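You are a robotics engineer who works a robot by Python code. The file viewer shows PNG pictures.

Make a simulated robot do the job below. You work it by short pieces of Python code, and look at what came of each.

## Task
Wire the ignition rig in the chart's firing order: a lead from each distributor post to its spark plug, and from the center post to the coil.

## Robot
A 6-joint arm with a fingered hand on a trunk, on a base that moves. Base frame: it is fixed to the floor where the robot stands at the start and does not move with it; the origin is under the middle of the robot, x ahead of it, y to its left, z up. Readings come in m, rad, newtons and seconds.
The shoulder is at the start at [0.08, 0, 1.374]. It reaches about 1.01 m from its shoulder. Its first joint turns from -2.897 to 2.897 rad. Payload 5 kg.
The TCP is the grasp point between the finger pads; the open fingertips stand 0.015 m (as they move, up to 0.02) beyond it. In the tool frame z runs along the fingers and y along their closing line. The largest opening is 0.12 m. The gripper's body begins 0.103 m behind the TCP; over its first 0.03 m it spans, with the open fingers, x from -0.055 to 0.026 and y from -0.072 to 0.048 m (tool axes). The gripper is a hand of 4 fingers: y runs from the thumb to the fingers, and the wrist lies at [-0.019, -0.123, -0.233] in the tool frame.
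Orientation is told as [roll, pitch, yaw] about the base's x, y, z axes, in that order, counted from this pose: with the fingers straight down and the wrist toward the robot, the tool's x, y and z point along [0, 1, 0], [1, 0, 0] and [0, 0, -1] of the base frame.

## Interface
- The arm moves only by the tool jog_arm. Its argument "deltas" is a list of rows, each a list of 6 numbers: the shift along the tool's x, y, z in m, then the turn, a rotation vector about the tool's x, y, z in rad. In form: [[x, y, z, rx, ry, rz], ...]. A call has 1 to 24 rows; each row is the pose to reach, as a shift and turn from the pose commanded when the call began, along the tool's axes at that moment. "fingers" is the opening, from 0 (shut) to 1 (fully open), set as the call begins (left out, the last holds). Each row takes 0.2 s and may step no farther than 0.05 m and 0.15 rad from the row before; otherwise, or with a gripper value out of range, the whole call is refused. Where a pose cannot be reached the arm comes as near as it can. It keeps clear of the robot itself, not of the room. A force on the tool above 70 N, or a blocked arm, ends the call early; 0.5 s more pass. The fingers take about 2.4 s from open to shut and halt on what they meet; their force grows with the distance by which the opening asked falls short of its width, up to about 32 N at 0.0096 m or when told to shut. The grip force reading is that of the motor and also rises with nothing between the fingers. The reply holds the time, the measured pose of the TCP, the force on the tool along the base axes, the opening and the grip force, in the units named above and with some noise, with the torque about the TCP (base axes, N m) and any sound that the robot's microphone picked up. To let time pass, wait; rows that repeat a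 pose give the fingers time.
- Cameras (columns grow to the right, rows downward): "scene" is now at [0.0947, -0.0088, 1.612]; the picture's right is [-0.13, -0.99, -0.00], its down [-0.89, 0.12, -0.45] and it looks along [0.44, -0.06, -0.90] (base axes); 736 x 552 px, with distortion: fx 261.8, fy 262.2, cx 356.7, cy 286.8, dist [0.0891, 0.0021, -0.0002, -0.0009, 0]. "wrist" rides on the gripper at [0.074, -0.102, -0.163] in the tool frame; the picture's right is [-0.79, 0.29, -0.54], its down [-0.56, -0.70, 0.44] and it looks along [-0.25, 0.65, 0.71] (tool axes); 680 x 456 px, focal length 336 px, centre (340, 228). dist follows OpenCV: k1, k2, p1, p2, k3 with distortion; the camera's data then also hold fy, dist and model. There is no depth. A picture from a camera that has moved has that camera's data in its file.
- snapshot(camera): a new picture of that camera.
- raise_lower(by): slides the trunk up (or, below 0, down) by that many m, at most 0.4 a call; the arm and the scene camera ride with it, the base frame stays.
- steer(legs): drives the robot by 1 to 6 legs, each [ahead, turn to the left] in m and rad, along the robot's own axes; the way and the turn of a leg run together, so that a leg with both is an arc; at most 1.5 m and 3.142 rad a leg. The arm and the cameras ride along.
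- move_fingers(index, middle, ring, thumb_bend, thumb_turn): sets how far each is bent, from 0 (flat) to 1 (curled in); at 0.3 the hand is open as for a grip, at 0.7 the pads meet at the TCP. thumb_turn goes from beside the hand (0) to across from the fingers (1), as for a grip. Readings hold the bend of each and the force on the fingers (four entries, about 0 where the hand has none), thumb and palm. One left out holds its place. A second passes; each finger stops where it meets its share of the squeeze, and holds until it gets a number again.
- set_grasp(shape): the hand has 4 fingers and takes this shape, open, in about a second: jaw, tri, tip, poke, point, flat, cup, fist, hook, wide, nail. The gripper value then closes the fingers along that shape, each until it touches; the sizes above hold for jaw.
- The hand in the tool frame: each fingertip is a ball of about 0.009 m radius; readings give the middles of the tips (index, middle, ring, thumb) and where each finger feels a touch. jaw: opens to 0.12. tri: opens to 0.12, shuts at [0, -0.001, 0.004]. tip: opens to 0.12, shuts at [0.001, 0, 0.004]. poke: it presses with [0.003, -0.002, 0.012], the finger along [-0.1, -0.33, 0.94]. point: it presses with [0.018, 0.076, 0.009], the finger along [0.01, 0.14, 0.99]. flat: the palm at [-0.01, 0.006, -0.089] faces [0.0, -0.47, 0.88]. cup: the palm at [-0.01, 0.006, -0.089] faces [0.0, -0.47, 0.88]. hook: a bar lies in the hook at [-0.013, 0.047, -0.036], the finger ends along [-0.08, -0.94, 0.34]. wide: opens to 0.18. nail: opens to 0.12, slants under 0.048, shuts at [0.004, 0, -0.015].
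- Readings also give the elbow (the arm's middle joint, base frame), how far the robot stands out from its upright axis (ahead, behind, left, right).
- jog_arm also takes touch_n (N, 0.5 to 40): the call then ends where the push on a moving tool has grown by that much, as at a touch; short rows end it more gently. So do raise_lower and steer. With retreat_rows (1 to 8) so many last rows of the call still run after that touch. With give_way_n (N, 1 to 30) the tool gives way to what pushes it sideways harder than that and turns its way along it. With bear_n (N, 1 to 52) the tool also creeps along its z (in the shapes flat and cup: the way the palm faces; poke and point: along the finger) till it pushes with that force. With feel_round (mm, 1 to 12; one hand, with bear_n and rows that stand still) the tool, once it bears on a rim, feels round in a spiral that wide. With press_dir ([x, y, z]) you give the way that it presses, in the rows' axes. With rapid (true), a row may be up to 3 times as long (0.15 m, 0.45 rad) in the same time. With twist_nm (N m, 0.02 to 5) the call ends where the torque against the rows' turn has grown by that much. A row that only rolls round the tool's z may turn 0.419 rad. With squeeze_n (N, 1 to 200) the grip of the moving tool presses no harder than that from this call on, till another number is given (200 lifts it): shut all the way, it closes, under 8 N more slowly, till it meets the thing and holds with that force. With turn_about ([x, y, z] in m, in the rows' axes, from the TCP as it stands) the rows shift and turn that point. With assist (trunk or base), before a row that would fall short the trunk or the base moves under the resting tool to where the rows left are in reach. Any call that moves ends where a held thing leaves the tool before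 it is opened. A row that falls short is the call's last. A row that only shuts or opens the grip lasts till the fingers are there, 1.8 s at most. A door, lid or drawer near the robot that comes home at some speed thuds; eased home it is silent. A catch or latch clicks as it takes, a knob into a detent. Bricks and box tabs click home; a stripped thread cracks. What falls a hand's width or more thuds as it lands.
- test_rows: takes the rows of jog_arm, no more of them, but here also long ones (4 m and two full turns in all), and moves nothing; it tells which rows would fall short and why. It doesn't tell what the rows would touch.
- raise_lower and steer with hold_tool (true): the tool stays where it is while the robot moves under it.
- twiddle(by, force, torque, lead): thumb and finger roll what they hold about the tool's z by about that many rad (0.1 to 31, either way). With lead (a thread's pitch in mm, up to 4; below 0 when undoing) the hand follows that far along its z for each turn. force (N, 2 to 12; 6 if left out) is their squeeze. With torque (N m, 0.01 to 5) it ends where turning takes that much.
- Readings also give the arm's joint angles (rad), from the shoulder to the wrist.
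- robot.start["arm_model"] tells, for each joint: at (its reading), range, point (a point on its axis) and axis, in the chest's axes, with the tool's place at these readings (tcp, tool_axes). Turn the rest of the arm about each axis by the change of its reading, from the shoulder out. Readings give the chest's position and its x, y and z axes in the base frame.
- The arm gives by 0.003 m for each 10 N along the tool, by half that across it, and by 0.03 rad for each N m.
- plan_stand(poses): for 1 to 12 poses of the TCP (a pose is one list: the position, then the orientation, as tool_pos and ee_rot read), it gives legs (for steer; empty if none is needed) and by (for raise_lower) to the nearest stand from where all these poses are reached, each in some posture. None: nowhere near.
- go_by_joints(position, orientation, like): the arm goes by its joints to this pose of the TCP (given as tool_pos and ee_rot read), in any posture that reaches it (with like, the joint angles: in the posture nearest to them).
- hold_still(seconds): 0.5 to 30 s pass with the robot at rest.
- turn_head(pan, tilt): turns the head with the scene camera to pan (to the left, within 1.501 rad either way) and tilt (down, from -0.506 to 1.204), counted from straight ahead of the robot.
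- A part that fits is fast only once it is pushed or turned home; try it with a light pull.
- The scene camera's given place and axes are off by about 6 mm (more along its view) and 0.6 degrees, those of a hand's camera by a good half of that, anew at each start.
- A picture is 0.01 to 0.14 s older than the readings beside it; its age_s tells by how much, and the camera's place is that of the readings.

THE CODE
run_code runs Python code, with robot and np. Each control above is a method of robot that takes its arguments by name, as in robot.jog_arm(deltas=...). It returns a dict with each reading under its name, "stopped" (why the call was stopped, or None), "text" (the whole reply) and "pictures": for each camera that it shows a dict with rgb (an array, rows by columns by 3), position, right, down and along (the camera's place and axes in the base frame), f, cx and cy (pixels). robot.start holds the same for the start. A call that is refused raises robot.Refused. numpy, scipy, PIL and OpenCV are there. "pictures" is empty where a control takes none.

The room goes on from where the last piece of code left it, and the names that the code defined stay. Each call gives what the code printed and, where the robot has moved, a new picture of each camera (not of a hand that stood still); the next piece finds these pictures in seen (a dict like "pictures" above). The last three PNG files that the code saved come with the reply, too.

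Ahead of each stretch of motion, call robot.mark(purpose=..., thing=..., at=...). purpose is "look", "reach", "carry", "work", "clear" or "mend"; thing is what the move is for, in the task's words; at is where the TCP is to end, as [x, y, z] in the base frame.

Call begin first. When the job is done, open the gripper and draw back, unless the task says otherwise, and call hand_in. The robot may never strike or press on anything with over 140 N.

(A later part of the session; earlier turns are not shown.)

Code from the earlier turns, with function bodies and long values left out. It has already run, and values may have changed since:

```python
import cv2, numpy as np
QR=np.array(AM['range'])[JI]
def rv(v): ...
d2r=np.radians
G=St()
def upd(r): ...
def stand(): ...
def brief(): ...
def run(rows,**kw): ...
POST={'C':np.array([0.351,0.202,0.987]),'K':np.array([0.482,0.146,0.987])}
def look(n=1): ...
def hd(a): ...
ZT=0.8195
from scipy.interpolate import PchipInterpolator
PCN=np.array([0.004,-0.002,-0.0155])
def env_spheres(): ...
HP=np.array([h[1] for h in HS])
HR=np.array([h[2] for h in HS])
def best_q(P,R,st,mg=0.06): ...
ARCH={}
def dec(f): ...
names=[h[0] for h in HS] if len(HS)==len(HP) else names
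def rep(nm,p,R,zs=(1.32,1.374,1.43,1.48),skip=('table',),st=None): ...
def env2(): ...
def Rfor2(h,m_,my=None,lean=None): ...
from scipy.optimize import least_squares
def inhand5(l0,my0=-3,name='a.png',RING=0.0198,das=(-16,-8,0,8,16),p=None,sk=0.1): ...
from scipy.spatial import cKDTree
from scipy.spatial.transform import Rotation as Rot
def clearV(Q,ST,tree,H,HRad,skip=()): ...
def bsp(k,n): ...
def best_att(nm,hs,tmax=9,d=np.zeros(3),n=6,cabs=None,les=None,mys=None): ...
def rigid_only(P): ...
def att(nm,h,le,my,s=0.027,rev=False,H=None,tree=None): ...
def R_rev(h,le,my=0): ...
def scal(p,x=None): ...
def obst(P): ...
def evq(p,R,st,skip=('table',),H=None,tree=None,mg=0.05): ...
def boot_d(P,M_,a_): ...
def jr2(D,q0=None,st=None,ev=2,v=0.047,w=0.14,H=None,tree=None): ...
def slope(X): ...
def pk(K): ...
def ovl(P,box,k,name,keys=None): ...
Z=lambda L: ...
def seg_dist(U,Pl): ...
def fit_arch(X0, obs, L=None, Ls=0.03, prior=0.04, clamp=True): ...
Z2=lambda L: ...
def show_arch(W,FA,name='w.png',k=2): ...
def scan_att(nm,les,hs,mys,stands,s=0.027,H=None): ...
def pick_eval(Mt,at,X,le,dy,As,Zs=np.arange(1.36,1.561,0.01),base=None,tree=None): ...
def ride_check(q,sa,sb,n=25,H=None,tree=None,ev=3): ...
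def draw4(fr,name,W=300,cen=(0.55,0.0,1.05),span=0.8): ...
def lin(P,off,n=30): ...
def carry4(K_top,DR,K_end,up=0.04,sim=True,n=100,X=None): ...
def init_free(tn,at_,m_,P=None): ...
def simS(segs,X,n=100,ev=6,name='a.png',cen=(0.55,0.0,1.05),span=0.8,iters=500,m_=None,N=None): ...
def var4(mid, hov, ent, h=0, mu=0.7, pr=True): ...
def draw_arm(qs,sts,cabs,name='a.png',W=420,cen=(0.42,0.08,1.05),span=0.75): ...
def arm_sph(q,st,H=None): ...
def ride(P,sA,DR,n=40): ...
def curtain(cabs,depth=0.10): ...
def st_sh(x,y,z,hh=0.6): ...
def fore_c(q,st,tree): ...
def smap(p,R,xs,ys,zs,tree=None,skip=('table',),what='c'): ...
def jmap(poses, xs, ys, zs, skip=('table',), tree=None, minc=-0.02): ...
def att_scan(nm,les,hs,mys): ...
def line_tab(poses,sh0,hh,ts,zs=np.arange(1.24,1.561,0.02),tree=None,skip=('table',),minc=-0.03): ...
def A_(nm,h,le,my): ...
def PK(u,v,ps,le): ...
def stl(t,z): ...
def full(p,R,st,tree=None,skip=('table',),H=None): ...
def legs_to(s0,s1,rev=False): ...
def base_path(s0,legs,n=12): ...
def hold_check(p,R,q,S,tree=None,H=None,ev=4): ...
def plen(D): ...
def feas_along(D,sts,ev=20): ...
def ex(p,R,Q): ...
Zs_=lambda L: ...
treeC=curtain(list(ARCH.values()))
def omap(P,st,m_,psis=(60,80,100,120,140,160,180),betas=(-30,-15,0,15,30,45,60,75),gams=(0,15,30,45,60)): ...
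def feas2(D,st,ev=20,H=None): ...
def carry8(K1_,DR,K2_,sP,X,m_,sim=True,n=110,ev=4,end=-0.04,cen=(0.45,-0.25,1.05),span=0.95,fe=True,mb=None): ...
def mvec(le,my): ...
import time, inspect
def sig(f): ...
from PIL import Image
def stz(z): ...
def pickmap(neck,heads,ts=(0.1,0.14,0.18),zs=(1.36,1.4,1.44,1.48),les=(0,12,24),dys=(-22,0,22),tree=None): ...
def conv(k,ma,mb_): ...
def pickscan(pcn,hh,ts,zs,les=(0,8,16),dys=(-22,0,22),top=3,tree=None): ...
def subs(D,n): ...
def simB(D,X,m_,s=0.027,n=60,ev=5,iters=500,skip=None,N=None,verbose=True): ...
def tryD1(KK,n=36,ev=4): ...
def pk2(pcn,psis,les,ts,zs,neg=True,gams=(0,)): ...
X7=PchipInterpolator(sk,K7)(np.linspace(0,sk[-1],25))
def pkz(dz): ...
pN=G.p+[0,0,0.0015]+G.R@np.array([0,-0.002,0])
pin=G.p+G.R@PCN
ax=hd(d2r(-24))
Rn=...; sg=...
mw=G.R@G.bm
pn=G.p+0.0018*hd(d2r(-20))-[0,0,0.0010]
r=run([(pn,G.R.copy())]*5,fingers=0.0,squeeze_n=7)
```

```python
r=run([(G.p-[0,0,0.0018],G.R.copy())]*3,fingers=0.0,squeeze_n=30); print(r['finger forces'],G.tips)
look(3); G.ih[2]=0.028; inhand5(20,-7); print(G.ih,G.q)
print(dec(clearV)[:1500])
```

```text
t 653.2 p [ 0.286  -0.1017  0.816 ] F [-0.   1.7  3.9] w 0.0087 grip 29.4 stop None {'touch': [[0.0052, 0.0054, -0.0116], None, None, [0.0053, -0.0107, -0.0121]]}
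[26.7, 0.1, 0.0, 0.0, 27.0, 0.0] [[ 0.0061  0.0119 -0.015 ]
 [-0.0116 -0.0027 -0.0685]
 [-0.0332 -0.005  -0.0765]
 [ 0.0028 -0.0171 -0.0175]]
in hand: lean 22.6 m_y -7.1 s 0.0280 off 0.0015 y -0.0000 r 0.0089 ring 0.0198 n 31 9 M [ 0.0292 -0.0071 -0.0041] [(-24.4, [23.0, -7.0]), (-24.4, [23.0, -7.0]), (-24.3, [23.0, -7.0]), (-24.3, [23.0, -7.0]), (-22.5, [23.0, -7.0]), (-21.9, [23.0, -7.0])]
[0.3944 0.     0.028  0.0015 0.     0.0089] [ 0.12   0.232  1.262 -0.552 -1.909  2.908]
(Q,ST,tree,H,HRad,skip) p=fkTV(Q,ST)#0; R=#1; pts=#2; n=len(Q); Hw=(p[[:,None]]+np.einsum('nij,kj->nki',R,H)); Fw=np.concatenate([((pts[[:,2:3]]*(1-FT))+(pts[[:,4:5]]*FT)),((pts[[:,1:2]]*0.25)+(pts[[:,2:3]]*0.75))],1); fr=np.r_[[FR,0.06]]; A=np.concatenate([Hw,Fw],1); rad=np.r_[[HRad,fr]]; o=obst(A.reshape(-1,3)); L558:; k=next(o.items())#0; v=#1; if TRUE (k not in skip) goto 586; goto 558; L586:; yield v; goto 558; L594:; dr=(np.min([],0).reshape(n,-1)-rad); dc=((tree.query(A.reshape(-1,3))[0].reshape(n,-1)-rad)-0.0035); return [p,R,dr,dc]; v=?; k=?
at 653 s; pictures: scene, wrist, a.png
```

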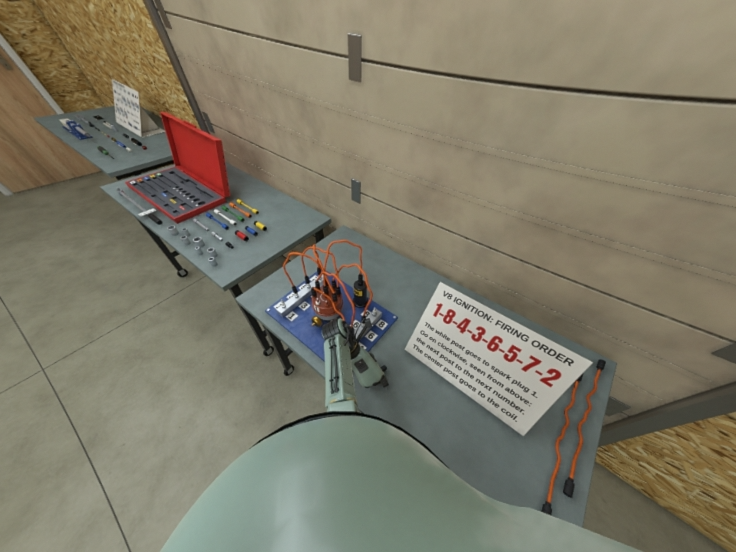

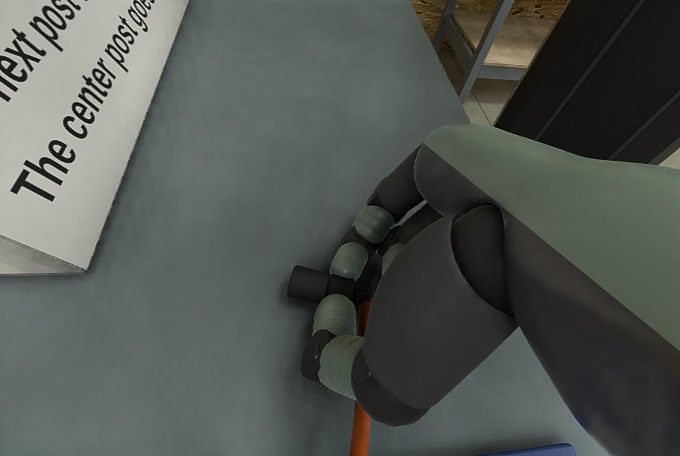

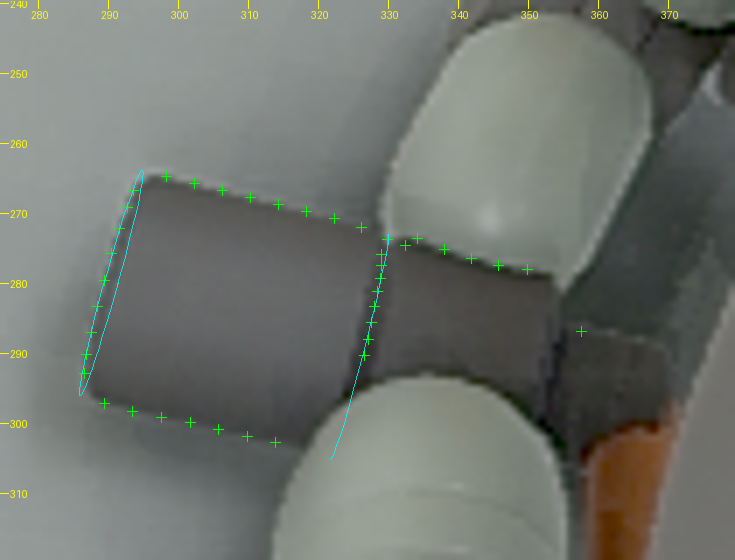

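```python
import scipy.linalg as sla
def segdist(P,Q,R_,S_):
    d1=Q-P; d2=S_-R_; r=P-R_; a=(d1*d1).sum(1); e=(d2*d2).sum(1); f=(d2*r).sum(1); c_=(d1*r).sum(1); b=(d1*d2).sum(1)
    den=np.maximum(a*e-b*b,1e-14); s=np.clip((b*f-c_*e)/den,0,1); t=(b*s+f)/e; t=np.clip(t,0,1); s=np.clip((b*t-c_)/a,0,1)
    return s,t
class Net:
    def __init__(s,cabs,clamp,lens,w=220,mu=0.5):
        s.n=25; s.X=np.concatenate(cabs).copy(); s.k=len(cabs); s.l=np.repeat(np.array(lens)/24,24); s.mu=mu; N=len(s.X)
        s.seg=np.concatenate([np.arange(24)+25*i for i in range(s.k)]); s.cid=s.seg//25
        K=np.zeros((N,N)); s.f=np.zeros((N,3))
        for i in range(s.k):
            l=lens[i]/24
            for j in range(1,24):
                ix=25*i+j+np.array([-1,0,1]); v=np.array([1,-2,1.]); K[np.ix_(ix,ix)]+=np.outer(v,v)/l**3
            if clamp[i]:
                K[25*i+1,25*i+1]+=2/l**3; s.f[25*i+1]+=2/l**3*(cabs[i][0]+[0,0,l])
            s.f[25*i:25*i+25,2]-=w*l
        s.K=K; s.K3=np.kron(K,np.eye(3)); s.fix=np.array([25*i+j for i in range(s.k) for j in (0,24)]); fr=np.ones(N,bool); fr[s.fix]=False; s.fr=np.repeat(fr,3); s.C=[]; s.S=None
    def contacts(s,X):
        mid=(X[s.seg]+X[s.seg+1])/2; pr=cKDTree(mid).query_pairs(0.026,output_type='ndarray'); pr=pr[s.cid[pr[:,0]]!=s.cid[pr[:,1]]]
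        i,j=s.seg[pr[:,0]],s.seg[pr[:,1]]; a,b=segdist(X[i],X[i+1],X[j],X[j+1])
        ix=np.c_[i,i+1,j,j+1]; W=np.c_[1-a,a,b-1,-b]; D=np.einsum('ck,ckd->cd',W,X[ix]); d=np.linalg.norm(D,axis=1); k=d<0.007
        ix,W,nrm,pen=ix[k],W[k],D[k]/np.maximum(d[k],1e-9)[:,None],0.007-d[k]
        if s.S is not None:
            i=np.arange(1,23); P=np.r_[X[i],(X[i]+X[i+1])/2]; D=P[:,None]-s.S[None,:,:3]; d=np.linalg.norm(D,axis=2); pn=s.S[:,3]+0.0035-d; r_,c_=np.nonzero(pn>0)
            ii=np.r_[i,i][r_]; h=(r_>=len(i))*0.5
            ix=np.r_[ix,np.c_[ii,ii+1,ii,ii]]; W=np.r_[W,np.c_[1-h,h,0*h,0*h]]; nrm=np.r_[nrm,D[r_,c_]/d[r_,c_][:,None]]; pen=np.r_[pen,pn[r_,c_]]
        return ix,W,nrm,pen
    def eg(s,X,hess):
        ks,kc=2e6,4e5; KX=s.K@X; E=0.5*(X*KX).sum()-(s.f*X).sum(); g=KX-s.f
        e=X[s.seg+1]-X[s.seg]; L=np.linalg.norm(e,axis=1); t=e/L[:,None]; T=ks*(L-s.l); E+=0.5*(T*T).sum()/ks
        np.add.at(g,s.seg+1,T[:,None]*t); np.add.at(g,s.seg,-T[:,None]*t)
        ix,W,nrm,pen=s.contacts(X); E+=0.5*kc*(pen**2).sum(); np.add.at(g,ix,-(kc*pen)[:,None,None]*W[:,:,None]*nrm[:,None])
        bl=[(np.c_[s.seg,s.seg+1],np.tile([-1.,1],(len(L),1)),ks*t[:,:,None]*t[:,None]+(np.maximum(T,0)/L)[:,None,None]*np.eye(3)),(ix,W,kc*nrm[:,:,None]*nrm[:,None])]
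        if len(s.C) and len(s.C[0]):
            fi,fW,fn,fN,X0=s.C; u=np.einsum('ck,ckd->cd',fW,(X-X0)[fi]); u-=fn*(u*fn).sum(1)[:,None]; r=np.sqrt((u*u).sum(1)+4e-8)
            E+=(s.mu*fN*r).sum(); np.add.at(g,fi,(s.mu*fN/r)[:,None,None]*fW[:,:,None]*u[:,None]); bl.append((fi,fW,(s.mu*fN/r)[:,None,None]*(np.eye(3)-fn[:,:,None]*fn[:,None])))
        if not hess: return E
        H=s.K3.copy().reshape(len(X),3,len(X),3).transpose(0,2,1,3).copy()
        for I,Wt,B in bl:
            for a in range(I.shape[1]):
                for b in range(I.shape[1]): np.add.at(H,(I[:,a],I[:,b]),(Wt[:,a]*Wt[:,b])[:,None,None]*B)
        s.T=T; return E,g,H.transpose(0,2,1,3).reshape(3*len(X),-1)
    def step(s,tip=None,it=25):
        X0=s.X.copy(); ix,W,nrm,pen=s.contacts(X0); s.C=[ix,W,nrm,np.minimum(4e5*pen,400),X0]; X=X0.copy()
        if tip is not None: X[:25]+=np.outer(np.linspace(0,1,25)**3,tip-X[24])
        for k in range(it):
            E,g,H=s.eg(X,True); d=np.zeros(X.size); Hf=H[np.ix_(s.fr,s.fr)]; Hf[np.diag_indices_from(Hf)]+=20
            d[s.fr]=-sla.solve(Hf,g.ravel()[s.fr],assume_a='pos'); d=d.reshape(-1,3); mx=np.abs(d).max(); al=min(1.5,0.002/max(mx,1e-9))
            for _ in range(8):
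                if s.eg(X+al*d,False)<E: break
                al*=0.4
            X=X+al*d
            if mx<1e-5: break
        s.X=X; return X.reshape(s.k,25,3)
LK=['P4D2','P6D4','P7D6','KC','P5D5']
def clen(X): return np.linalg.norm(np.diff(X,axis=0),axis=1).sum()
A7=POST['D1']+[0,0,0.022]
def mknet(tip,mu=0.5,L=0.405):
    tt=np.linspace(0,1,25)[:,None]; ch=np.linalg.norm(tip-A7); X=A7*(1-tt)+tip*tt-np.array([0,0,1])*np.sin(np.pi*tt)*0.64*np.sqrt(max(L-ch,1e-4)*L)*0.5
    n=Net([X]+[ARCH[k] for k in LK],[False]+[True]*5,[L]+[clen(ARCH[k]) for k in LK],mu=mu)
    S=env_spheres(); n.S=S[np.linalg.norm(S[:,:3]-A7,axis=1)>0.03]; n.S=n.S[np.linalg.norm(n.S[:,:3]-POST['P8'],axis=1)>0.02]
    return n
t0=time.time(); net=mknet(np.array([0.25,0.02,1.335]))
for _ in range(4): Y=net.step(it=30)
print(time.time()-t0,[round(np.linalg.norm(Y[i+1]-ARCH[k],axis=1).max(),3) for i,k in enumerate(LK)]); print(Y[0][::4].round(3))
```

```text
1.5610401630401611 [np.float64(0.03), np.float64(0.031), np.float64(0.03), np.float64(0.02), np.float64(0.032)]
[[0.31  0.24  1.007]
 [0.297 0.191 1.052]
 [0.285 0.146 1.1  ]
 [0.274 0.107 1.154]
 [0.265 0.073 1.212]
 [0.257 0.045 1.273]
 [0.25  0.02  1.335]]
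at 653 s; pictures: none, as the robot has not moved
```

```python
def calib(n):
    Xr=n.X.copy(); ksp=3000.; idx=np.arange(25,len(Xr)); K0=n.K.copy(); f0=n.f.copy()
    n.K=K0.copy(); n.K[idx,idx]+=ksp; n.K3=np.kron(n.K,np.eye(3)); n.f=f0.copy(); n.f[idx]+=ksp*Xr[idx]
    for _ in range(3): n.step(it=30)
    n.f=f0.copy(); n.f[idx]+=ksp*(Xr[idx]-n.X[idx]); n.K=K0; n.K3=np.kron(K0,np.eye(3)); return n
B8=POST['P8']+[0,0,0.0205]
def layover(way,mu=0.5,n=50,L=0.405,ev=6,show=True):
    W=np.array(way); d=np.r_[0,np.cumsum(np.linalg.norm(np.diff(W,axis=0),axis=1))]; P=PchipInterpolator(d,W)(np.linspace(0,d[-1],n))
    net=calib(mknet(P[0],mu,L)); out=[]
    for i,p in enumerate(P):
        Y=net.step(p,it=22).copy(); out.append(Y)
        if show and (i%ev==0 or i==n-1): rep(Y,net)
    for _ in range(6): Y=net.step(it=22).copy()
    out.append(Y); rep(Y,net); return out
def rep(Y,net):
    X=Y[0]; e=X[-2]-X[-1]; ch=X[-1]-X[0]; u=ch/np.linalg.norm(ch); b=X[12]-X[0]; b-=u*(b@u); side=np.cross([0,0,1],u); side/=np.linalg.norm(side); up=np.cross(u,side)
    print(X[-1].round(3),'chord %.3f'%np.linalg.norm(ch),'exit %.0f/%.0f'%(np.degrees(np.arctan2(e[1],e[0])),np.degrees(np.arcsin(e[2]/np.linalg.norm(e)))),'bow %.3f tilt %.0f'%(np.linalg.norm(b),np.degrees(np.arctan2(b@side,b@up))),'mid',X[12].round(3),'T %.0f'%net.T[22],'moved',[int(1e3*np.linalg.norm(Y[i+1]-ARCH[k],axis=1).max()) for i,k in enumerate(LK)])
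t0=time.time()
oa=layover([(0.36,0.03,1.33),(0.45,0.08,1.345),(0.55,0.09,1.25),(0.58,0.08,1.12),(0.53,0.06,1.02),(0.46,0.052,0.975),B8+[0,0,0.02],B8]); print(time.time()-t0)
```

```text
[0.36 0.03 1.33] chord 0.389 exit 127/-76 bow 0.051 tilt -162 mid [0.329 0.093 1.141] T 26 moved [4, 3, 4, 4, 4]
[0.427 0.073 1.345] chord 0.395 exit 152/-72 bow 0.040 tilt -147 mid [0.367 0.121 1.158] T 32 moved [22, 4, 11, 42, 7]
[0.491 0.085 1.327] chord 0.399 exit 161/-60 bow 0.030 tilt -115 mid [0.391 0.136 1.16 ] T -22 moved [28, 7, 16, 45, 12]
[0.544 0.09  1.262] chord 0.377 exit -178/-36 bow 0.065 tilt -81 mid [0.387 0.115 1.141] T -38 moved [32, 8, 17, 46, 13]
[0.57  0.087 1.191] chord 0.353 exit -174/-14 bow 0.088 tilt -65 mid [0.382 0.106 1.13 ] T -42 moved [32, 8, 17, 47, 13]
[0.58  0.079 1.115] chord 0.332 exit -175/10 bow 0.103 tilt -50 mid [0.385 0.103 1.123] T -34 moved [35, 11, 18, 48, 14]
[0.55  0.065 1.045] chord 0.299 exit -177/43 bow 0.121 tilt -33 mid [0.382 0.105 1.126] T -27 moved [30, 11, 17, 49, 14]
[0.493 0.055 0.997] chord 0.260 exit -179/74 bow 0.136 tilt -13 mid [0.389 0.117 1.134] T -11 moved [20, 11, 15, 49, 12]
[0.447 0.051 0.942] chord 0.243 exit 17/73 bow 0.142 tilt 13 mid [0.434 0.125 1.105] T 161 moved [60, 78, 34, 60, 29]
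[0.447 0.051 0.929] chord 0.247 exit 18/69 bow 0.141 tilt 16 mid [0.442 0.125 1.093] T 174 moved [71, 97, 40, 63, 34]
[0.447 0.051 0.929] chord 0.247 exit 18/69 bow 0.141 tilt 17 mid [0.443 0.125 1.093] T 170 moved [72, 97, 41, 65, 36]
11.519696712493896
at 653 s; pictures: none, as the robot has not moved
```

```python
from PIL import ImageDraw
def drawnet(Ys,name='a.png',W=330,cen=(0.42,0.16,1.08),span=0.5):
    im=Image.new('RGB',(W*len(Ys),W*2),(245,245,245)); D=ImageDraw.Draw(im); k=W/span; cols=[(230,60,0),(0,120,0),(0,0,220),(150,150,0),(0,150,150),(150,0,150)]
    for j,Y in enumerate(Ys):
        for row,(a,b) in enumerate((((0,-1,0),(-1,0,0)),((0.59,-0.81,0),(0,0,-1)))):
            f=lambda P:(j*W+W/2+np.dot(P-np.array(cen),a)*k,row*W+W/2+np.dot(P-np.array(cen),b)*k)
            for nm in POST: x,y=f(POST[nm]); D.ellipse([x-4,y-4,x+4,y+4],outline=(90,90,90))
            for X,cl in list(zip(Y,cols))[::-1]: D.line([f(p) for p in X],fill=cl,width=3)
    im.save(name)
drawnet([oa[i] for i in (12,30,42,46,50)])
for mu in (0.0,0.25):
    print('mu',mu); ob=layover([(0.36,0.03,1.33),(0.45,0.08,1.345),(0.55,0.09,1.25),(0.58,0.08,1.12),(0.53,0.06,1.02),(0.46,0.052,0.975),B8+[0,0,0.02],B8],mu=mu,ev=8)
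drawnet([ob[i] for i in (12,30,42,46,50)],'b.png')
```

```text
mu 0.0
[0.36 0.03 1.33] chord 0.389 exit 127/-76 bow 0.051 tilt -162 mid [0.329 0.093 1.141] T 24 moved [4, 3, 3, 5, 4]
[0.448 0.08  1.345] chord 0.399 exit 153/-67 bow 0.031 tilt -132 mid [0.373 0.132 1.165] T 18 moved [18, 3, 11, 27, 4]
[0.53  0.089 1.285] chord 0.385 exit 179/-47 bow 0.055 tilt -97 mid [0.393 0.117 1.14 ] T -6 moved [40, 13, 23, 49, 19]
[0.57  0.087 1.191] chord 0.353 exit -170/-21 bow 0.088 tilt -79 mid [0.387 0.094 1.113] T -10 moved [52, 15, 25, 51, 21]
[0.575 0.075 1.091] chord 0.323 exit -167/10 bow 0.109 tilt -62 mid [0.38  0.083 1.098] T -4 moved [55, 43, 28, 55, 24]
[0.516 0.058 1.009] chord 0.275 exit -158/-2 bow 0.134 tilt -90 mid [0.325 0.049 1.009] T 63 moved [41, 8, 18, 46, 14]
[0.447 0.051 0.942] chord 0.243 exit -164/-40 bow 0.139 tilt -137 mid [0.292 0.105 0.874] T 11 moved [9, 3, 8, 34, 4]
[0.447 0.051 0.929] chord 0.247 exit 163/-45 bow 0.139 tilt -149 mid [0.297 0.138 0.856] T 20 moved [9, 3, 8, 34, 4]
[0.447 0.051 0.929] chord 0.247 exit 153/-46 bow 0.138 tilt -158 mid [0.308 0.154 0.849] T 24 moved [9, 3, 8, 34, 4]
mu 0.25
[0.36 0.03 1.33] chord 0.389 exit 126/-76 bow 0.051 tilt -164 mid [0.33  0.093 1.141] T 25 moved [4, 3, 3, 7, 4]
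[0.448 0.08  1.345] chord 0.399 exit 150/-68 bow 0.031 tilt -141 mid [0.378 0.132 1.163] T 33 moved [24, 4, 14, 40, 8]
[0.53  0.089 1.285] chord 0.385 exit 179/-45 bow 0.055 tilt -92 mid [0.39  0.119 1.144] T -22 moved [35, 8, 19, 43, 12]
[0.57  0.087 1.191] chord 0.353 exit -172/-17 bow 0.088 tilt -73 mid [0.384 0.099 1.121] T -25 moved [43, 10, 21, 45, 15]
[0.575 0.075 1.091] chord 0.323 exit -173/17 bow 0.109 tilt -51 mid [0.382 0.096 1.116] T -24 moved [42, 23, 22, 49, 17]
[0.516 0.058 1.009] chord 0.275 exit -174/62 bow 0.130 tilt -24 mid [0.383 0.106 1.127] T -13 moved [28, 23, 19, 48, 15]
[0.447 0.051 0.942] chord 0.243 exit 19/71 bow 0.141 tilt 15 mid [0.436 0.128 1.103] T 152 moved [60, 92, 38, 60, 32]
[0.447 0.051 0.929] chord 0.247 exit 23/70 bow 0.142 tilt 16 mid [0.441 0.127 1.094] T 223 moved [68, 99, 42, 63, 36]
[0.447 0.051 0.929] chord 0.247 exit 22/71 bow 0.142 tilt 16 mid [0.441 0.126 1.094] T 211 moved [68, 99, 43, 64, 37]
at 653 s; pictures: a.png, b.png
```

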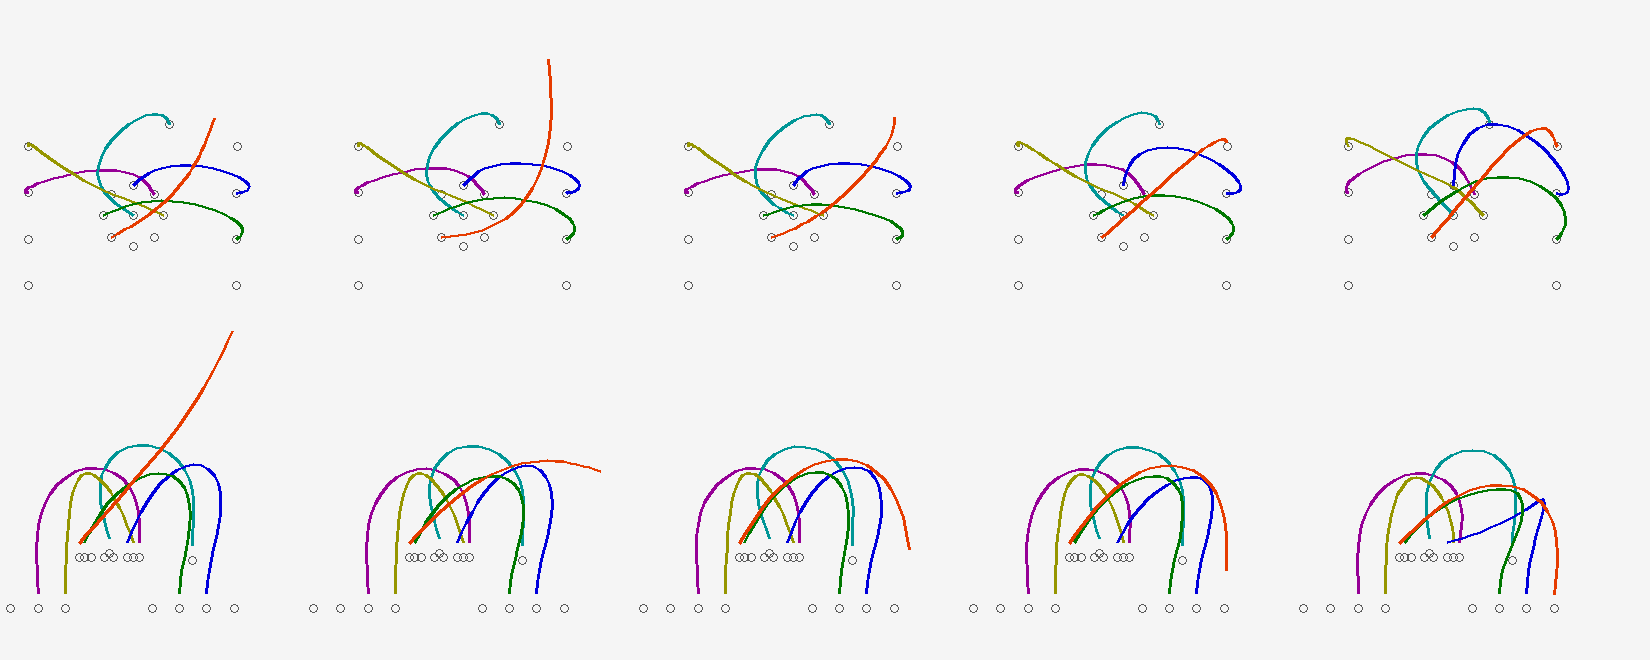

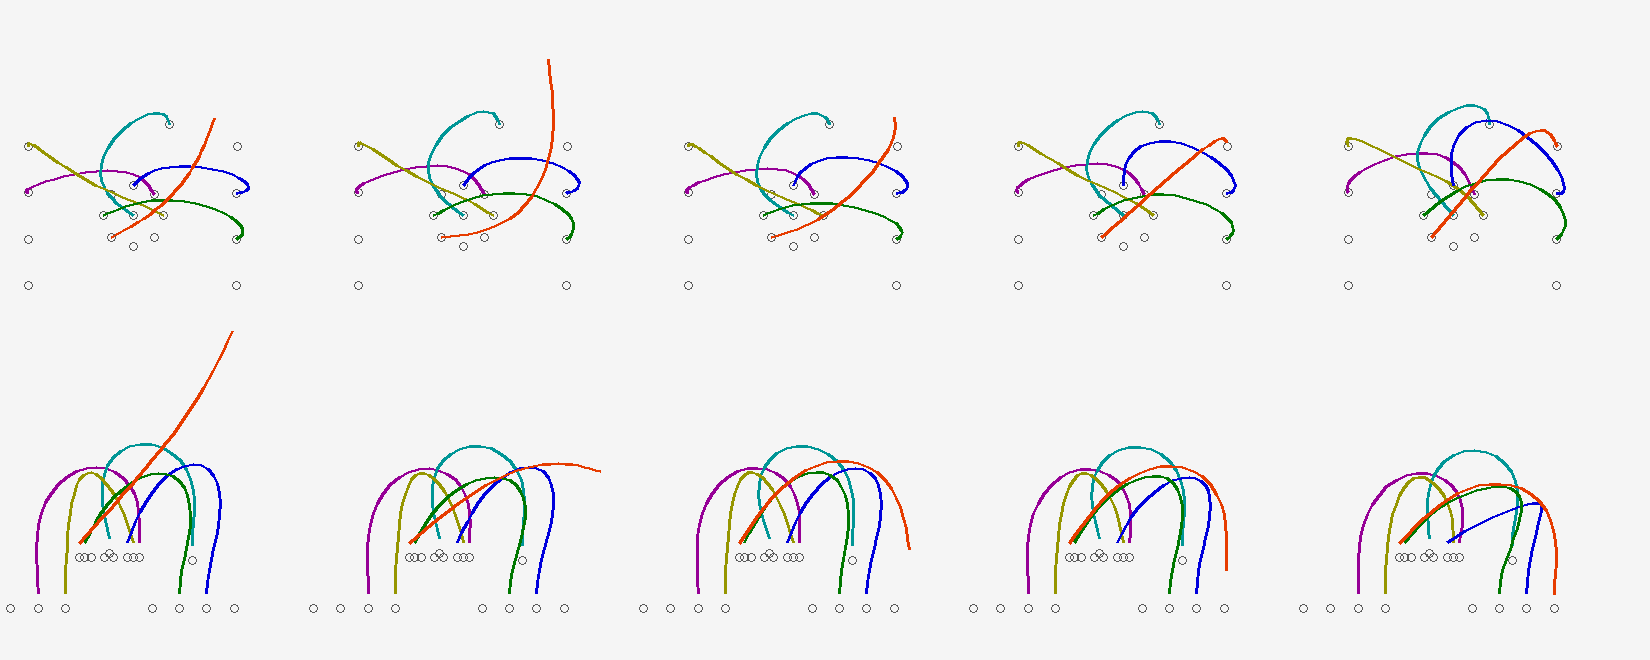

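```python
WA=[(0.36,0.03,1.325),(0.46,0.10,1.335),(0.57,0.11,1.255),(0.625,0.10,1.14),(0.59,0.08,1.045),(0.52,0.06,1.0),(0.46,0.052,0.972),B8+[0,0,0.02],B8]
WB=[(0.36,0.05,1.33),(0.44,0.14,1.355),(0.54,0.15,1.29),(0.585,0.13,1.17),(0.56,0.09,1.06),(0.50,0.06,1.005),(0.458,0.052,0.972),B8+[0,0,0.02],B8]
WC=[(0.36,0.03,1.325),(0.45,0.06,1.31),(0.51,0.04,1.22),(0.52,0.03,1.12),(0.49,0.04,1.03),(0.458,0.05,0.972),B8+[0,0,0.02],B8]
res_={}
for nm_,W_ in (('A',WA),('B',WB),('C',WC)):
    for mu in (0.08,0.5):
        print(nm_,mu); res_[nm_,mu]=layover(W_,mu=mu,n=44,ev=11 if mu<0.1 else 100,L=0.40)
```

```text
A 0.08
[0.36  0.03  1.325] chord 0.385 exit 127/-75 bow 0.049 tilt -162 mid [0.329 0.095 1.139] T 23 moved [4, 3, 4, 4, 4]
[0.507 0.106 1.317] chord 0.390 exit 172/-56 bow 0.037 tilt -103 mid [0.393 0.139 1.156] T -6 moved [30, 7, 18, 41, 11]
[0.619 0.104 1.172] chord 0.376 exit 165/-7 bow 0.057 tilt -20 mid [0.433 0.165 1.137] T -62 moved [24, 6, 19, 42, 11]
[0.563 0.07  1.023] chord 0.305 exit 135/51 bow 0.114 tilt 7 mid [0.438 0.171 1.127] T -81 moved [15, 4, 12, 39, 6]
[0.447 0.051 0.929] chord 0.247 exit 49/66 bow 0.135 tilt 21 mid [0.438 0.148 1.089] T -49 moved [24, 5, 18, 42, 12]
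[0.447 0.051 0.929] chord 0.247 exit 48/66 bow 0.135 tilt 21 mid [0.438 0.148 1.089] T -49 moved [24, 5, 18, 42, 12]
A 0.5
[0.36  0.03  1.325] chord 0.385 exit 126/-75 bow 0.049 tilt -162 mid [0.329 0.095 1.139] T 25 moved [4, 3, 4, 4, 4]
[0.447 0.051 0.929] chord 0.247 exit 50/64 bow 0.135 tilt 23 mid [0.44  0.151 1.088] T -45 moved [30, 13, 22, 55, 21]
[0.447 0.051 0.929] chord 0.247 exit 48/64 bow 0.135 tilt 23 mid [0.441 0.151 1.088] T -47 moved [30, 14, 22, 56, 22]
B 0.08
[0.36 0.05 1.33] chord 0.378 exit 148/-79 bow 0.058 tilt -161 mid [0.329 0.096 1.139] T 15 moved [4, 3, 4, 4, 4]
[0.485 0.146 1.338] chord 0.386 exit -172/-58 bow 0.045 tilt -95 mid [0.379 0.152 1.17 ] T -12 moved [12, 3, 8, 11, 4]
[0.582 0.135 1.194] chord 0.347 exit -165/-14 bow 0.088 tilt -64 mid [0.397 0.122 1.132] T -29 moved [39, 9, 20, 42, 13]
[0.545 0.079 1.04 ] chord 0.287 exit -174/46 bow 0.123 tilt -31 mid [0.383 0.113 1.128] T -30 moved [27, 18, 17, 43, 10]
[0.447 0.051 0.929] chord 0.247 exit 49/66 bow 0.135 tilt 21 mid [0.438 0.148 1.089] T -48 moved [24, 5, 18, 42, 12]
[0.447 0.051 0.929] chord 0.247 exit 48/66 bow 0.135 tilt 21 mid [0.438 0.148 1.089] T -49 moved [24, 5, 18, 42, 12]
B 0.5
[0.36 0.05 1.33] chord 0.378 exit 148/-80 bow 0.058 tilt -161 mid [0.329 0.096 1.139] T 17 moved [4, 3, 4, 5, 4]
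[0.447 0.051 0.929] chord 0.247 exit 20/69 bow 0.139 tilt 17 mid [0.442 0.127 1.09 ] T 172 moved [72, 93, 41, 64, 35]
[0.447 0.051 0.929] chord 0.247 exit 19/69 bow 0.138 tilt 17 mid [0.443 0.127 1.09 ] T 166 moved [73, 93, 43, 66, 37]
C 0.08
[0.36  0.03  1.325] chord 0.385 exit 127/-75 bow 0.049 tilt -162 mid [0.329 0.095 1.139] T 23 moved [4, 3, 4, 4, 4]
[0.475 0.056 1.291] chord 0.376 exit 173/-56 bow 0.060 tilt -117 mid [0.365 0.098 1.13 ] T 1 moved [30, 3, 14, 34, 5]
[0.518 0.033 1.164] chord 0.333 exit -174/-26 bow 0.099 tilt -98 mid [0.349 0.063 1.073] T 4 moved [45, 8, 19, 43, 12]
[0.493 0.039 1.037] chord 0.273 exit -162/-13 bow 0.130 tilt -99 mid [0.309 0.051 1.001] T 33 moved [27, 5, 14, 41, 8]
[0.447 0.051 0.929] chord 0.247 exit -158/-12 bow 0.137 tilt -108 mid [0.271 0.073 0.924] T 1 moved [10, 3, 9, 33, 4]
[0.447 0.051 0.929] chord 0.247 exit -159/-12 bow 0.137 tilt -108 mid [0.271 0.073 0.924] T 14 moved [10, 3, 9, 33, 4]
C 0.5
[0.36  0.03  1.325] chord 0.385 exit 126/-75 bow 0.049 tilt -162 mid [0.329 0.095 1.139] T 25 moved [4, 3, 4, 4, 4]
[0.447 0.051 0.929] chord 0.247 exit -160/-9 bow 0.137 tilt -107 mid [0.268 0.075 0.929] T -32 moved [15, 6, 12, 50, 11]
[0.447 0.051 0.929] chord 0.247 exit -161/-9 bow 0.137 tilt -107 mid [0.268 0.075 0.928] T -9 moved [15, 6, 12, 50, 12]
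at 653 s; pictures: none, as the robot has not moved
```

```python
m7=G.bm.copy(); M7=G.bM.copy(); BALL=M7-m7*0.0415
b0=G.p+G.R@BALL; print(b0)
WL=[b0,b0+[-0.004,-0.006,0.05],(0.262,-0.118,0.98),(0.275,-0.11,1.10),(0.305,-0.065,1.225),(0.36,0.025,1.32),(0.46,0.10,1.335),(0.57,0.11,1.255),(0.625,0.10,1.14),(0.59,0.08,1.045),(0.52,0.06,1.0),(0.463,0.053,0.975)]
W=np.array(WL,float); dW=np.r_[0,np.cumsum(np.linalg.norm(np.diff(W,axis=0),axis=1))]; NS=70
PB=PchipInterpolator(dW,W)(np.linspace(0,dW[-1],NS)); print(dW[-1], np.linalg.norm(PB-A7,axis=1).max())
X7b=X7.copy(); X7b+=np.outer(np.linspace(0,1,25),b0-X7[-1]); X7b=PchipInterpolator(np.r_[0,np.cumsum(np.linalg.norm(np.diff(X7b,axis=0),axis=1))]/clen(X7b),X7b)(np.linspace(0,1,25))
net=mknet(PB[0],0.4,0.40); net.X[:25]=X7b; net.X[0]=A7
E2=env2(); net.S=np.r_[net.S,E2[np.isclose(E2[:,3],0.02)]]; calib(net)
CB=[]
for i,p in enumerate(PB):
    Y=net.step(p,it=20).copy(); CB.append(Y)
    if i%6==0 or i==NS-1: print(i,end=' '); rep(Y,net)
CB=np.array(CB)
Rh8=Rfor2(48,m7,-11,27); qE=best_q(PB[-1]-Rh8@BALL,Rh8,stand(),0.0); print(qE)
```

```text
[ 0.2718 -0.0933  0.8285]
1.1945909207417824 0.3909755674146302
0 [ 0.272 -0.093  0.828] chord 0.380 exit 64/4 bow 0.050 tilt 128 mid [0.332 0.082 0.889] T -85 moved [4, 3, 3, 9, 4]
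6 [ 0.264 -0.111  0.931] chord 0.362 exit 65/-24 bow 0.074 tilt 149 mid [0.326 0.071 0.906] T -41 moved [10, 3, 4, 26, 4]
12 [ 0.266 -0.116  1.034] chord 0.360 exit 69/-37 bow 0.078 tilt 158 mid [0.316 0.054 0.948] T 30 moved [18, 3, 10, 40, 5]
18 [ 0.281 -0.103  1.135] chord 0.368 exit 69/-50 bow 0.071 tilt 159 mid [0.319 0.044 1.009] T 45 moved [13, 4, 10, 42, 6]
24 [ 0.306 -0.063  1.228] chord 0.376 exit 73/-61 bow 0.062 tilt 162 mid [0.327 0.054 1.07 ] T 49 moved [9, 3, 9, 43, 6]
30 [0.344 0.003 1.307] chord 0.384 exit 82/-71 bow 0.050 tilt 165 mid [0.345 0.086 1.127] T 57 moved [8, 4, 9, 44, 7]
36 [0.412 0.075 1.332] chord 0.378 exit 122/-84 bow 0.058 tilt -180 mid [0.387 0.116 1.139] T 18 moved [21, 6, 13, 47, 11]
42 [0.501 0.106 1.32 ] chord 0.391 exit 163/-68 bow 0.038 tilt -150 mid [0.417 0.142 1.144] T 18 moved [26, 9, 17, 49, 14]
48 [0.579 0.11  1.243] chord 0.381 exit -176/-46 bow 0.053 tilt -109 mid [0.432 0.126 1.111] T -25 moved [29, 34, 19, 51, 17]
54 [0.625 0.101 1.148] chord 0.371 exit -175/-18 bow 0.065 tilt -81 mid [0.437 0.114 1.086] T -46 moved [29, 71, 19, 52, 17]
60 [0.594 0.082 1.05 ] chord 0.328 exit -163/13 bow 0.100 tilt -76 mid [0.403 0.078 1.053] T -64 moved [24, 110, 17, 51, 15]
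66 [0.511 0.058 0.995] chord 0.271 exit -154/-7 bow 0.127 tilt -100 mid [0.328 0.055 0.978] T -657 moved [24, 16, 17, 51, 15]
69 [0.463 0.053 0.975] chord 0.244 exit -159/-45 bow 0.137 tilt -130 mid [0.305 0.081 0.902] T -19 moved [23, 10, 16, 51, 14]
[ 0.7037  0.4027  1.0872  1.3406 -1.2312 -2.694 ]
at 653 s; pictures: none, as the robot has not moved
```

```python
def sph(az,el,r): return A7+r*np.array([np.cos(d2r(az))*np.cos(d2r(el)),np.sin(d2r(az))*np.cos(d2r(el)),np.sin(d2r(el))])
e=b0-A7; print(np.degrees(np.arctan2(e[1],e[0])),np.degrees(np.arcsin(e[2]/np.linalg.norm(e))))
WL=[b0,sph(-97.5,-20,0.383),sph(-99,-4,0.389),sph(-99,16,0.393),sph(-95,38,0.395),sph(-78,54,0.396),sph(-48,57,0.397),sph(-29,43,0.395),sph(-24,22,0.385),(0.605,0.09,1.05),(0.53,0.065,1.0),(0.463,0.053,0.975)]
def mkpath(WL,n):
    W=np.array(WL,float); dW=np.r_[0,np.cumsum(np.linalg.norm(np.diff(W,axis=0),axis=1))]
    from scipy.interpolate import CubicSpline
    return CubicSpline(dW,W,bc_type='natural')(np.linspace(0,dW[-1],n)),dW[-1]
PB,Ltot=mkpath(WL,200); print(Ltot,np.linalg.norm(PB-A7,axis=1).max(), np.round(WL,3).tolist())
def runnet(PB,i0,mu,L=0.407,ev=14,it=12):
    net=mknet(PB[i0],mu,L); calib(net); CB=[]
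    for i in range(i0,len(PB)):
        Y=net.step(PB[i],it=it).copy(); CB.append(Y)
        if (i-i0)%ev==0 or i==len(PB)-1: print(i,end=' '); rep(Y,net)
    for p in np.linspace(PB[-1],B8,10): Y=net.step(p,it=it).copy()
    rep(Y,net); CB.append(Y)
    return np.array(CB)
t0=time.time(); CB=runnet(PB,40,0.4); print(time.time()-t0)
drawnet([CB[i] for i in (60,95,115,140,-1)])
```

```text
-96.60346686436698 -27.98849614561535
1.2478365951955763 0.3970341463179488 [[0.272, -0.093, 0.828], [0.263, -0.117, 0.876], [0.25, -0.143, 0.98], [0.251, -0.133, 1.115], [0.283, -0.07, 1.25], [0.359, 0.013, 1.327], [0.455, 0.08, 1.34], [0.563, 0.1, 1.276], [0.636, 0.095, 1.151], [0.605, 0.09, 1.05], [0.53, 0.065, 1.0], [0.463, 0.053, 0.975]]
40 [ 0.248 -0.142  1.069] chord 0.392 exit 81/-32 bow 0.050 tilt 180 mid [0.278 0.042 0.989] T 46 moved [4, 3, 3, 5, 4]
54 [ 0.256 -0.12   1.155] chord 0.394 exit 81/-43 bow 0.047 tilt -180 mid [0.281 0.043 1.037] T 53 moved [16, 3, 9, 39, 4]
68 [ 0.275 -0.082  1.232] chord 0.395 exit 84/-54 bow 0.045 tilt -180 mid [0.29  0.054 1.083] T 54 moved [20, 5, 12, 44, 9]
82 [ 0.313 -0.032  1.293] chord 0.396 exit 91/-65 bow 0.043 tilt 180 mid [0.312 0.073 1.12 ] T 49 moved [21, 6, 14, 47, 11]
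96 [0.371 0.023 1.333] chord 0.396 exit 106/-73 bow 0.042 tilt 180 mid [0.35  0.099 1.146] T 39 moved [22, 7, 15, 48, 12]
110 [0.443 0.074 1.342] chord 0.397 exit 151/-71 bow 0.040 tilt -151 mid [0.38  0.122 1.156] T 31 moved [32, 11, 19, 51, 16]
124 [0.52  0.097 1.311] chord 0.395 exit 173/-56 bow 0.042 tilt -111 mid [0.402 0.13  1.149] T 16 moved [44, 16, 24, 54, 21]
138 [0.589 0.1   1.25 ] chord 0.396 exit 172/-36 bow 0.042 tilt -77 mid [0.425 0.136 1.135] T 40 moved [58, 23, 31, 58, 27]
152 [0.633 0.096 1.173] chord 0.391 exit 171/-16 bow 0.050 tilt -49 mid [0.442 0.14  1.119] T 33 moved [69, 30, 38, 62, 33]
166 [0.626 0.094 1.086] chord 0.356 exit 174/16 bow 0.086 tilt -30 mid [0.432 0.137 1.119] T -35 moved [54, 23, 32, 59, 29]
180 [0.571 0.078 1.021] chord 0.307 exit 172/48 bow 0.118 tilt -18 mid [0.415 0.132 1.125] T -66 moved [34, 12, 23, 55, 21]
194 [0.492 0.057 0.985] chord 0.259 exit 138/78 bow 0.137 tilt -1 mid [0.409 0.138 1.132] T -74 moved [25, 10, 18, 55, 18]
199 [0.463 0.053 0.975] chord 0.244 exit 56/60 bow 0.141 tilt 25 mid [0.443 0.173 1.117] T -62 moved [31, 16, 23, 58, 22]
[0.447 0.051 0.929] chord 0.247 exit 43/64 bow 0.139 tilt 23 mid [0.444 0.15  1.091] T -50 moved [36, 17, 26, 59, 25]
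24.80156135559082
at 653 s; pictures: a.png
```

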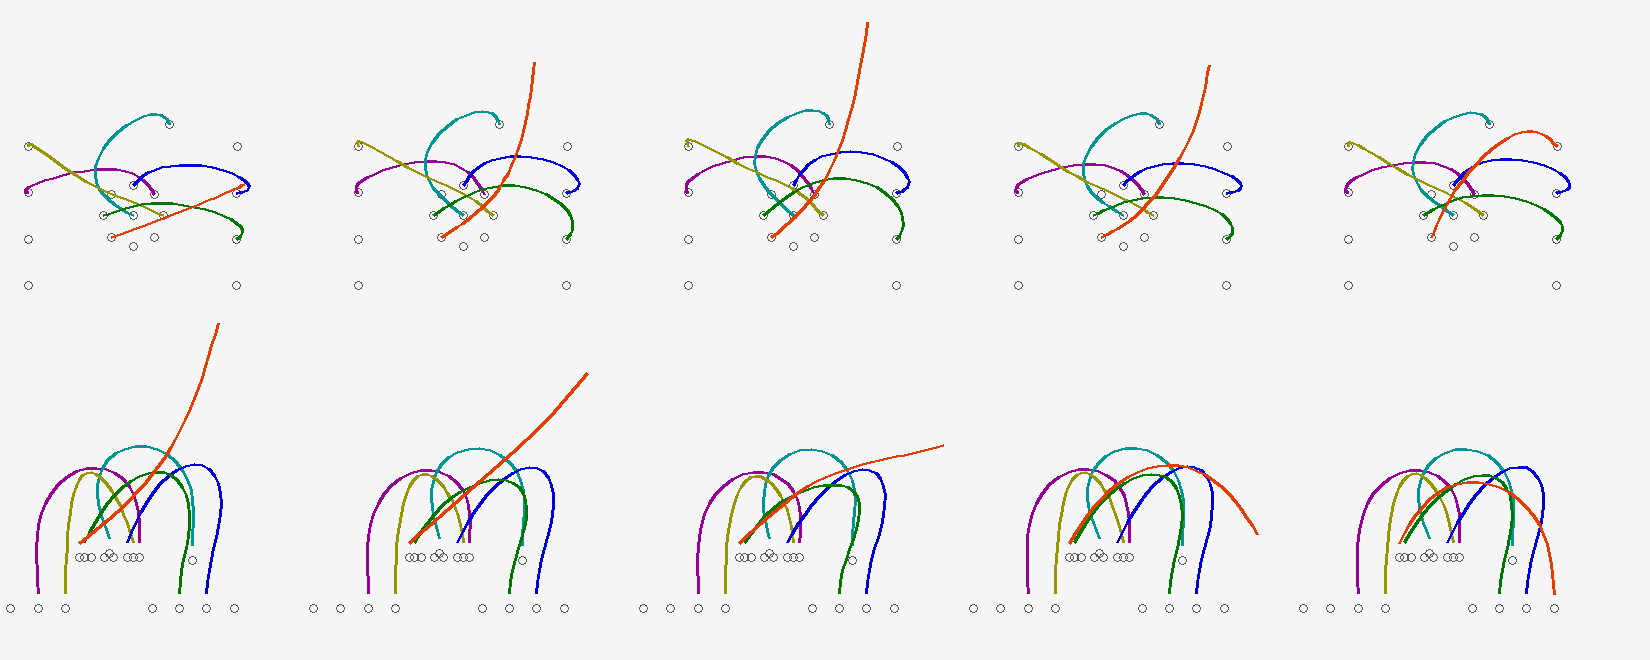

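```python
st7=stand()
def cab_at(i):
    if i>=40: X=CB[i-40][0]
    else:
        f=i/40; X=(1-f)*X7b+f*CB[0][0]; X=X+np.outer(np.linspace(0,1,25),PB[i]-X[-1])
    X=X[::-1]; s=np.r_[0,np.cumsum(np.linalg.norm(np.diff(X,axis=0),axis=1))]
    return PchipInterpolator(s,X)([0.008,0.016,0.024,0.034,0.046,0.06,0.08,0.10,0.13,0.16,0.2,0.25])-X[0]
II=np.linspace(0,199,56).round().astype(int); CO=np.array([cab_at(i) for i in II]); PT=PB[II]
K=15; Bs=bsp(K,len(II)); STs=np.tile(st7,(len(II),1))
Rh8=Rfor2(48,m7,-11,27); qE=best_q(PB[-1]-Rh8@BALL,Rh8,st7,0.0); q0=G.q.copy()
HB7=np.r_[HP,[M7-m7*x for x in (0.007,0.018)]]; HBr7=np.r_[HR,0.009,0.009]
da=np.linalg.norm(PT-PT[0],axis=1)[:,None]; db=np.linalg.norm(PT-PT[-1],axis=1)[:,None]
def resq(x,info=False):
    Q=Bs@np.r_[[q0],x.reshape(-1,6),[qE]]
    p,R,dr,dc=clearV(Q,STs,treeC,HB7,HBr7,('table',))
    b=p+R@BALL; Cl=np.einsum('nji,nkj->nki',R,CO)+BALL
    dh=(np.linalg.norm(Cl[:,:,None]-HP[None,None],axis=3)-HR-0.0035).min(1)
    e=Cl[:,2]-BALL; e/=np.linalg.norm(e,axis=1)[:,None]; ang=np.degrees(np.arccos(e@m7))
    zt=(p[:,None]+np.einsum('nij,kj->nki',R,HB7))[:,:,2]-HBr7-ZT
    if info: return Q,p,R,b,dr,dc,dh,ang,e
    tr=np.minimum(0.03,np.minimum(0.015+0.3*da,0.01+0.3*db)); tc=np.minimum(0.025,np.minimum(0.012+0.3*da,-0.005+0.3*db)); th=np.minimum(np.where(np.arange(len(HP))<20,0.005,0.012)[None],-0.003+0.12*da)
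    lim=np.minimum(0.12,0.07+0.5*da)
    w=Rot.from_matrix(R[1:]@R[:-1].transpose(0,2,1)).as_rotvec(); dQ=np.diff(Q,axis=0)
    n_=lambda z:np.sqrt((np.maximum(z,0)**2).sum(1)+1e-10)
    return np.concatenate([(b-PT).ravel()*90,n_(tr-dr)*50,n_(tc-dc)*40,n_(th-dh)*70,np.maximum(58-ang,0)*0.03,n_(np.minimum(0.03,-0.003+0.5*da)-zt)*60,
        (np.maximum(QR[:,0]+lim-Q,0)+np.maximum(Q-QR[:,1]+lim,0)).ravel()*12,w.ravel()*1.2,np.diff(w,axis=0).ravel()*4,dQ.ravel()*0.4,np.diff(dQ,axis=0).ravel()*2])
fq=np.linspace(0,1,len(II))
kn=[0,0.12,0.3,0.5,0.68,0.8,1]; qk=np.array([q0,[0.25,0.1,1.7,-0.3,-1.85,2.5],[0.7,0.1,2.35,0.4,-1.5,0.6],[0.55,0.75,2.1,0.4,-1.7,-1.2],[0.85,0.9,1.5,0.9,-1.7,-2.2],[0.9,0.75,1.1,1.1,-1.6,-2.6],qE])
Qi=PchipInterpolator(kn,qk)(fq); x0=np.linalg.lstsq(Bs[:,1:-1],Qi-np.outer(Bs[:,0],q0)-np.outer(Bs[:,-1],qE),rcond=None)[0].ravel()
t0=time.time(); sol=least_squares(resq,x0,max_nfev=25,x_scale=0.2,ftol=1e-3); print(time.time()-t0,sol.cost)
def showq(x,ev=3):
    Q,p,R,b,dr,dc,dh,ang,e=resq(x,True); nm=list(names)+['boot']*2+['fore']*9+['upper']
    for i in list(range(0,len(Q)-1,ev))+[len(Q)-1]:
        print(II[i],b[i].round(3),'err %.0f ch %.3f'%(1e3*np.linalg.norm(b[i]-PT[i]),np.linalg.norm(b[i]-A7)),Q[i].round(2),'r %.0f %s c %.0f %s own %.0f %s ang %.0f'%(dr[i].min()*1e3,nm[dr[i].argmin()],dc[i].min()*1e3,nm[dc[i].argmin()],dh[i].min()*1e3,nm[dh[i].argmin()],ang[i]),e[i].round(1))
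showq(sol.x)
```

```text
74.58994126319885 41903.887312005216
0 [ 0.183 -0.143  1.145] err 333 ch 0.427 [ 0.12  0.23  1.26 -0.55 -1.91  2.91] r 276 thumb c 207 thumb own -0 thumb ang 91 [-0.1 -1.  -0.2]
11 [ 0.23  -0.109  1.097] err 210 ch 0.370 [ 0.55 -0.38  0.93 -1.22 -0.69  3.1 ] r 208 thumb c 144 thumb own -6 thumb ang 64 [ 0.2 -0.9  0.2]
22 [ 0.243 -0.154  1.096] err 140 ch 0.410 [ 0.69 -0.2   0.7  -1.78 -0.48  3.17] r 231 boot c 180 boot own -6 thumb ang 46 [ 0.4 -0.7  0.5]
33 [ 0.23  -0.162  1.099] err 78 ch 0.421 [ 0.67 -0.21  0.82 -1.59 -0.44  2.89] r 240 boot c 190 boot own -3 thumb ang 48 [ 0.4 -0.6  0.7]
43 [ 0.265 -0.114  1.127] err 49 ch 0.377 [ 0.48 -0.19  1.25 -0.88 -0.78  2.31] r 225 boot c 151 boot own 1 thumb ang 60 [ 0.1 -0.6  0.8]
54 [ 0.257 -0.172  1.176] err 55 ch 0.448 [ 0.43  0.21  1.85 -0.66 -1.64  1.68] r 274 boot c 221 thumb own 3 thumb ang 68 [ 0.  -0.6  0.8]
65 [ 0.249 -0.053  1.205] err 45 ch 0.360 [ 0.2   0.74  2.16 -0.92 -2.28  1.22] r 268 boot c 153 boot own 5 thumb ang 75 [-0.2 -0.4  0.9]
76 [ 0.276 -0.007  1.213] err 76 ch 0.324 [-0.91  0.69  1.63 -0.53 -1.6   1.06] r 240 idx c 129 idx own 6 idx ang 72 [-0.   0.2  1. ]
87 [ 0.429 -0.071  1.246] err 130 ch 0.410 [-0.6   1.01  1.59 -0.49 -1.77  0.74] r 193 ring c 156 boot own 6 thumb ang 68 [-0. -0.  1.]
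98 [0.565 0.063 1.282] err 195 ch 0.415 [ 1.94  2.    2.48 -0.6  -3.77  0.54] r 228 ring c 172 ring own 10 thumb ang 120 [-0.8 -0.   0.6]
109 [0.484 0.22  1.236] err 189 ch 0.288 [ 4.02  2.46  2.93  1.39 -5.3   1.41] r 207 thumb c 49 thumb own 4 thumb ang 67 [-0.  -0.4  0.9]
119 [0.346 0.067 1.165] err 219 ch 0.237 [ 4.1   3.16  3.68  2.46 -4.89  0.23] r 149 boot c 44 boot own 4 thumb ang 79 [-0.2 -0.6  0.8]
130 [ 0.855 -0.418  1.464] err 626 ch 0.969 [ 3.19  4.07  4.45  0.6  -2.98 -2.9 ] r -7 ring c 704 boot own -2 thumb ang 13 [ 0.8 -0.3  0.5]
141 [0.605 0.882 2.202] err 1244 ch 1.388 [ 4.68  2.88  2.45 -1.09 -1.94 -1.17] r 227 ring c 963 flange own -9 thumb ang 68 [ 0.3 -1.   0. ]
152 [0.477 0.035 1.242] err 181 ch 0.354 [ 4.45  0.79  0.22 -0.9  -0.87  1.71] r 206 thumb c 111 boot own -2 idx ang 19 [0.9 0.2 0.3]
163 [0.487 0.099 1.187] err 167 ch 0.289 [ 0.16 -0.24  0.46  0.79  0.8   0.81] r 165 thumb c 59 thumb own 4 thumb ang 106 [-0.2 -0.9 -0.4]
174 [0.521 0.005 1.194] err 189 ch 0.367 [-0.73 -0.28  1.1   1.57  0.32 -1.04] r 148 thumb c 108 boot own 3 thumb ang 51 [ 0.9 -0.2 -0.5]
185 [0.542 0.033 1.196] err 193 ch 0.364 [ 1.41 -0.35  0.59  1.84 -1.04 -2.25] r 155 ring c 115 thumb own 4 thumb ang 67 [ 0.7 -0.2 -0.7]
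195 [ 0.627 -0.092  1.213] err 307 ch 0.503 [ 1.69 -0.27  0.19  1.93 -1.18 -2.68] r 114 thumb c 242 thumb own 5 idx ang 71 [ 0.7  0.4 -0.6]
199 [0.987 0.672 2.318] err 1569 ch 1.537 [ 0.7   0.4   1.09  1.34 -1.23 -2.69] r -128 thumb c 1211 fore own 13 idx ang 153 [-1.   0.3  0.1]
at 653 s; pictures: none, as the robot has not moved
```

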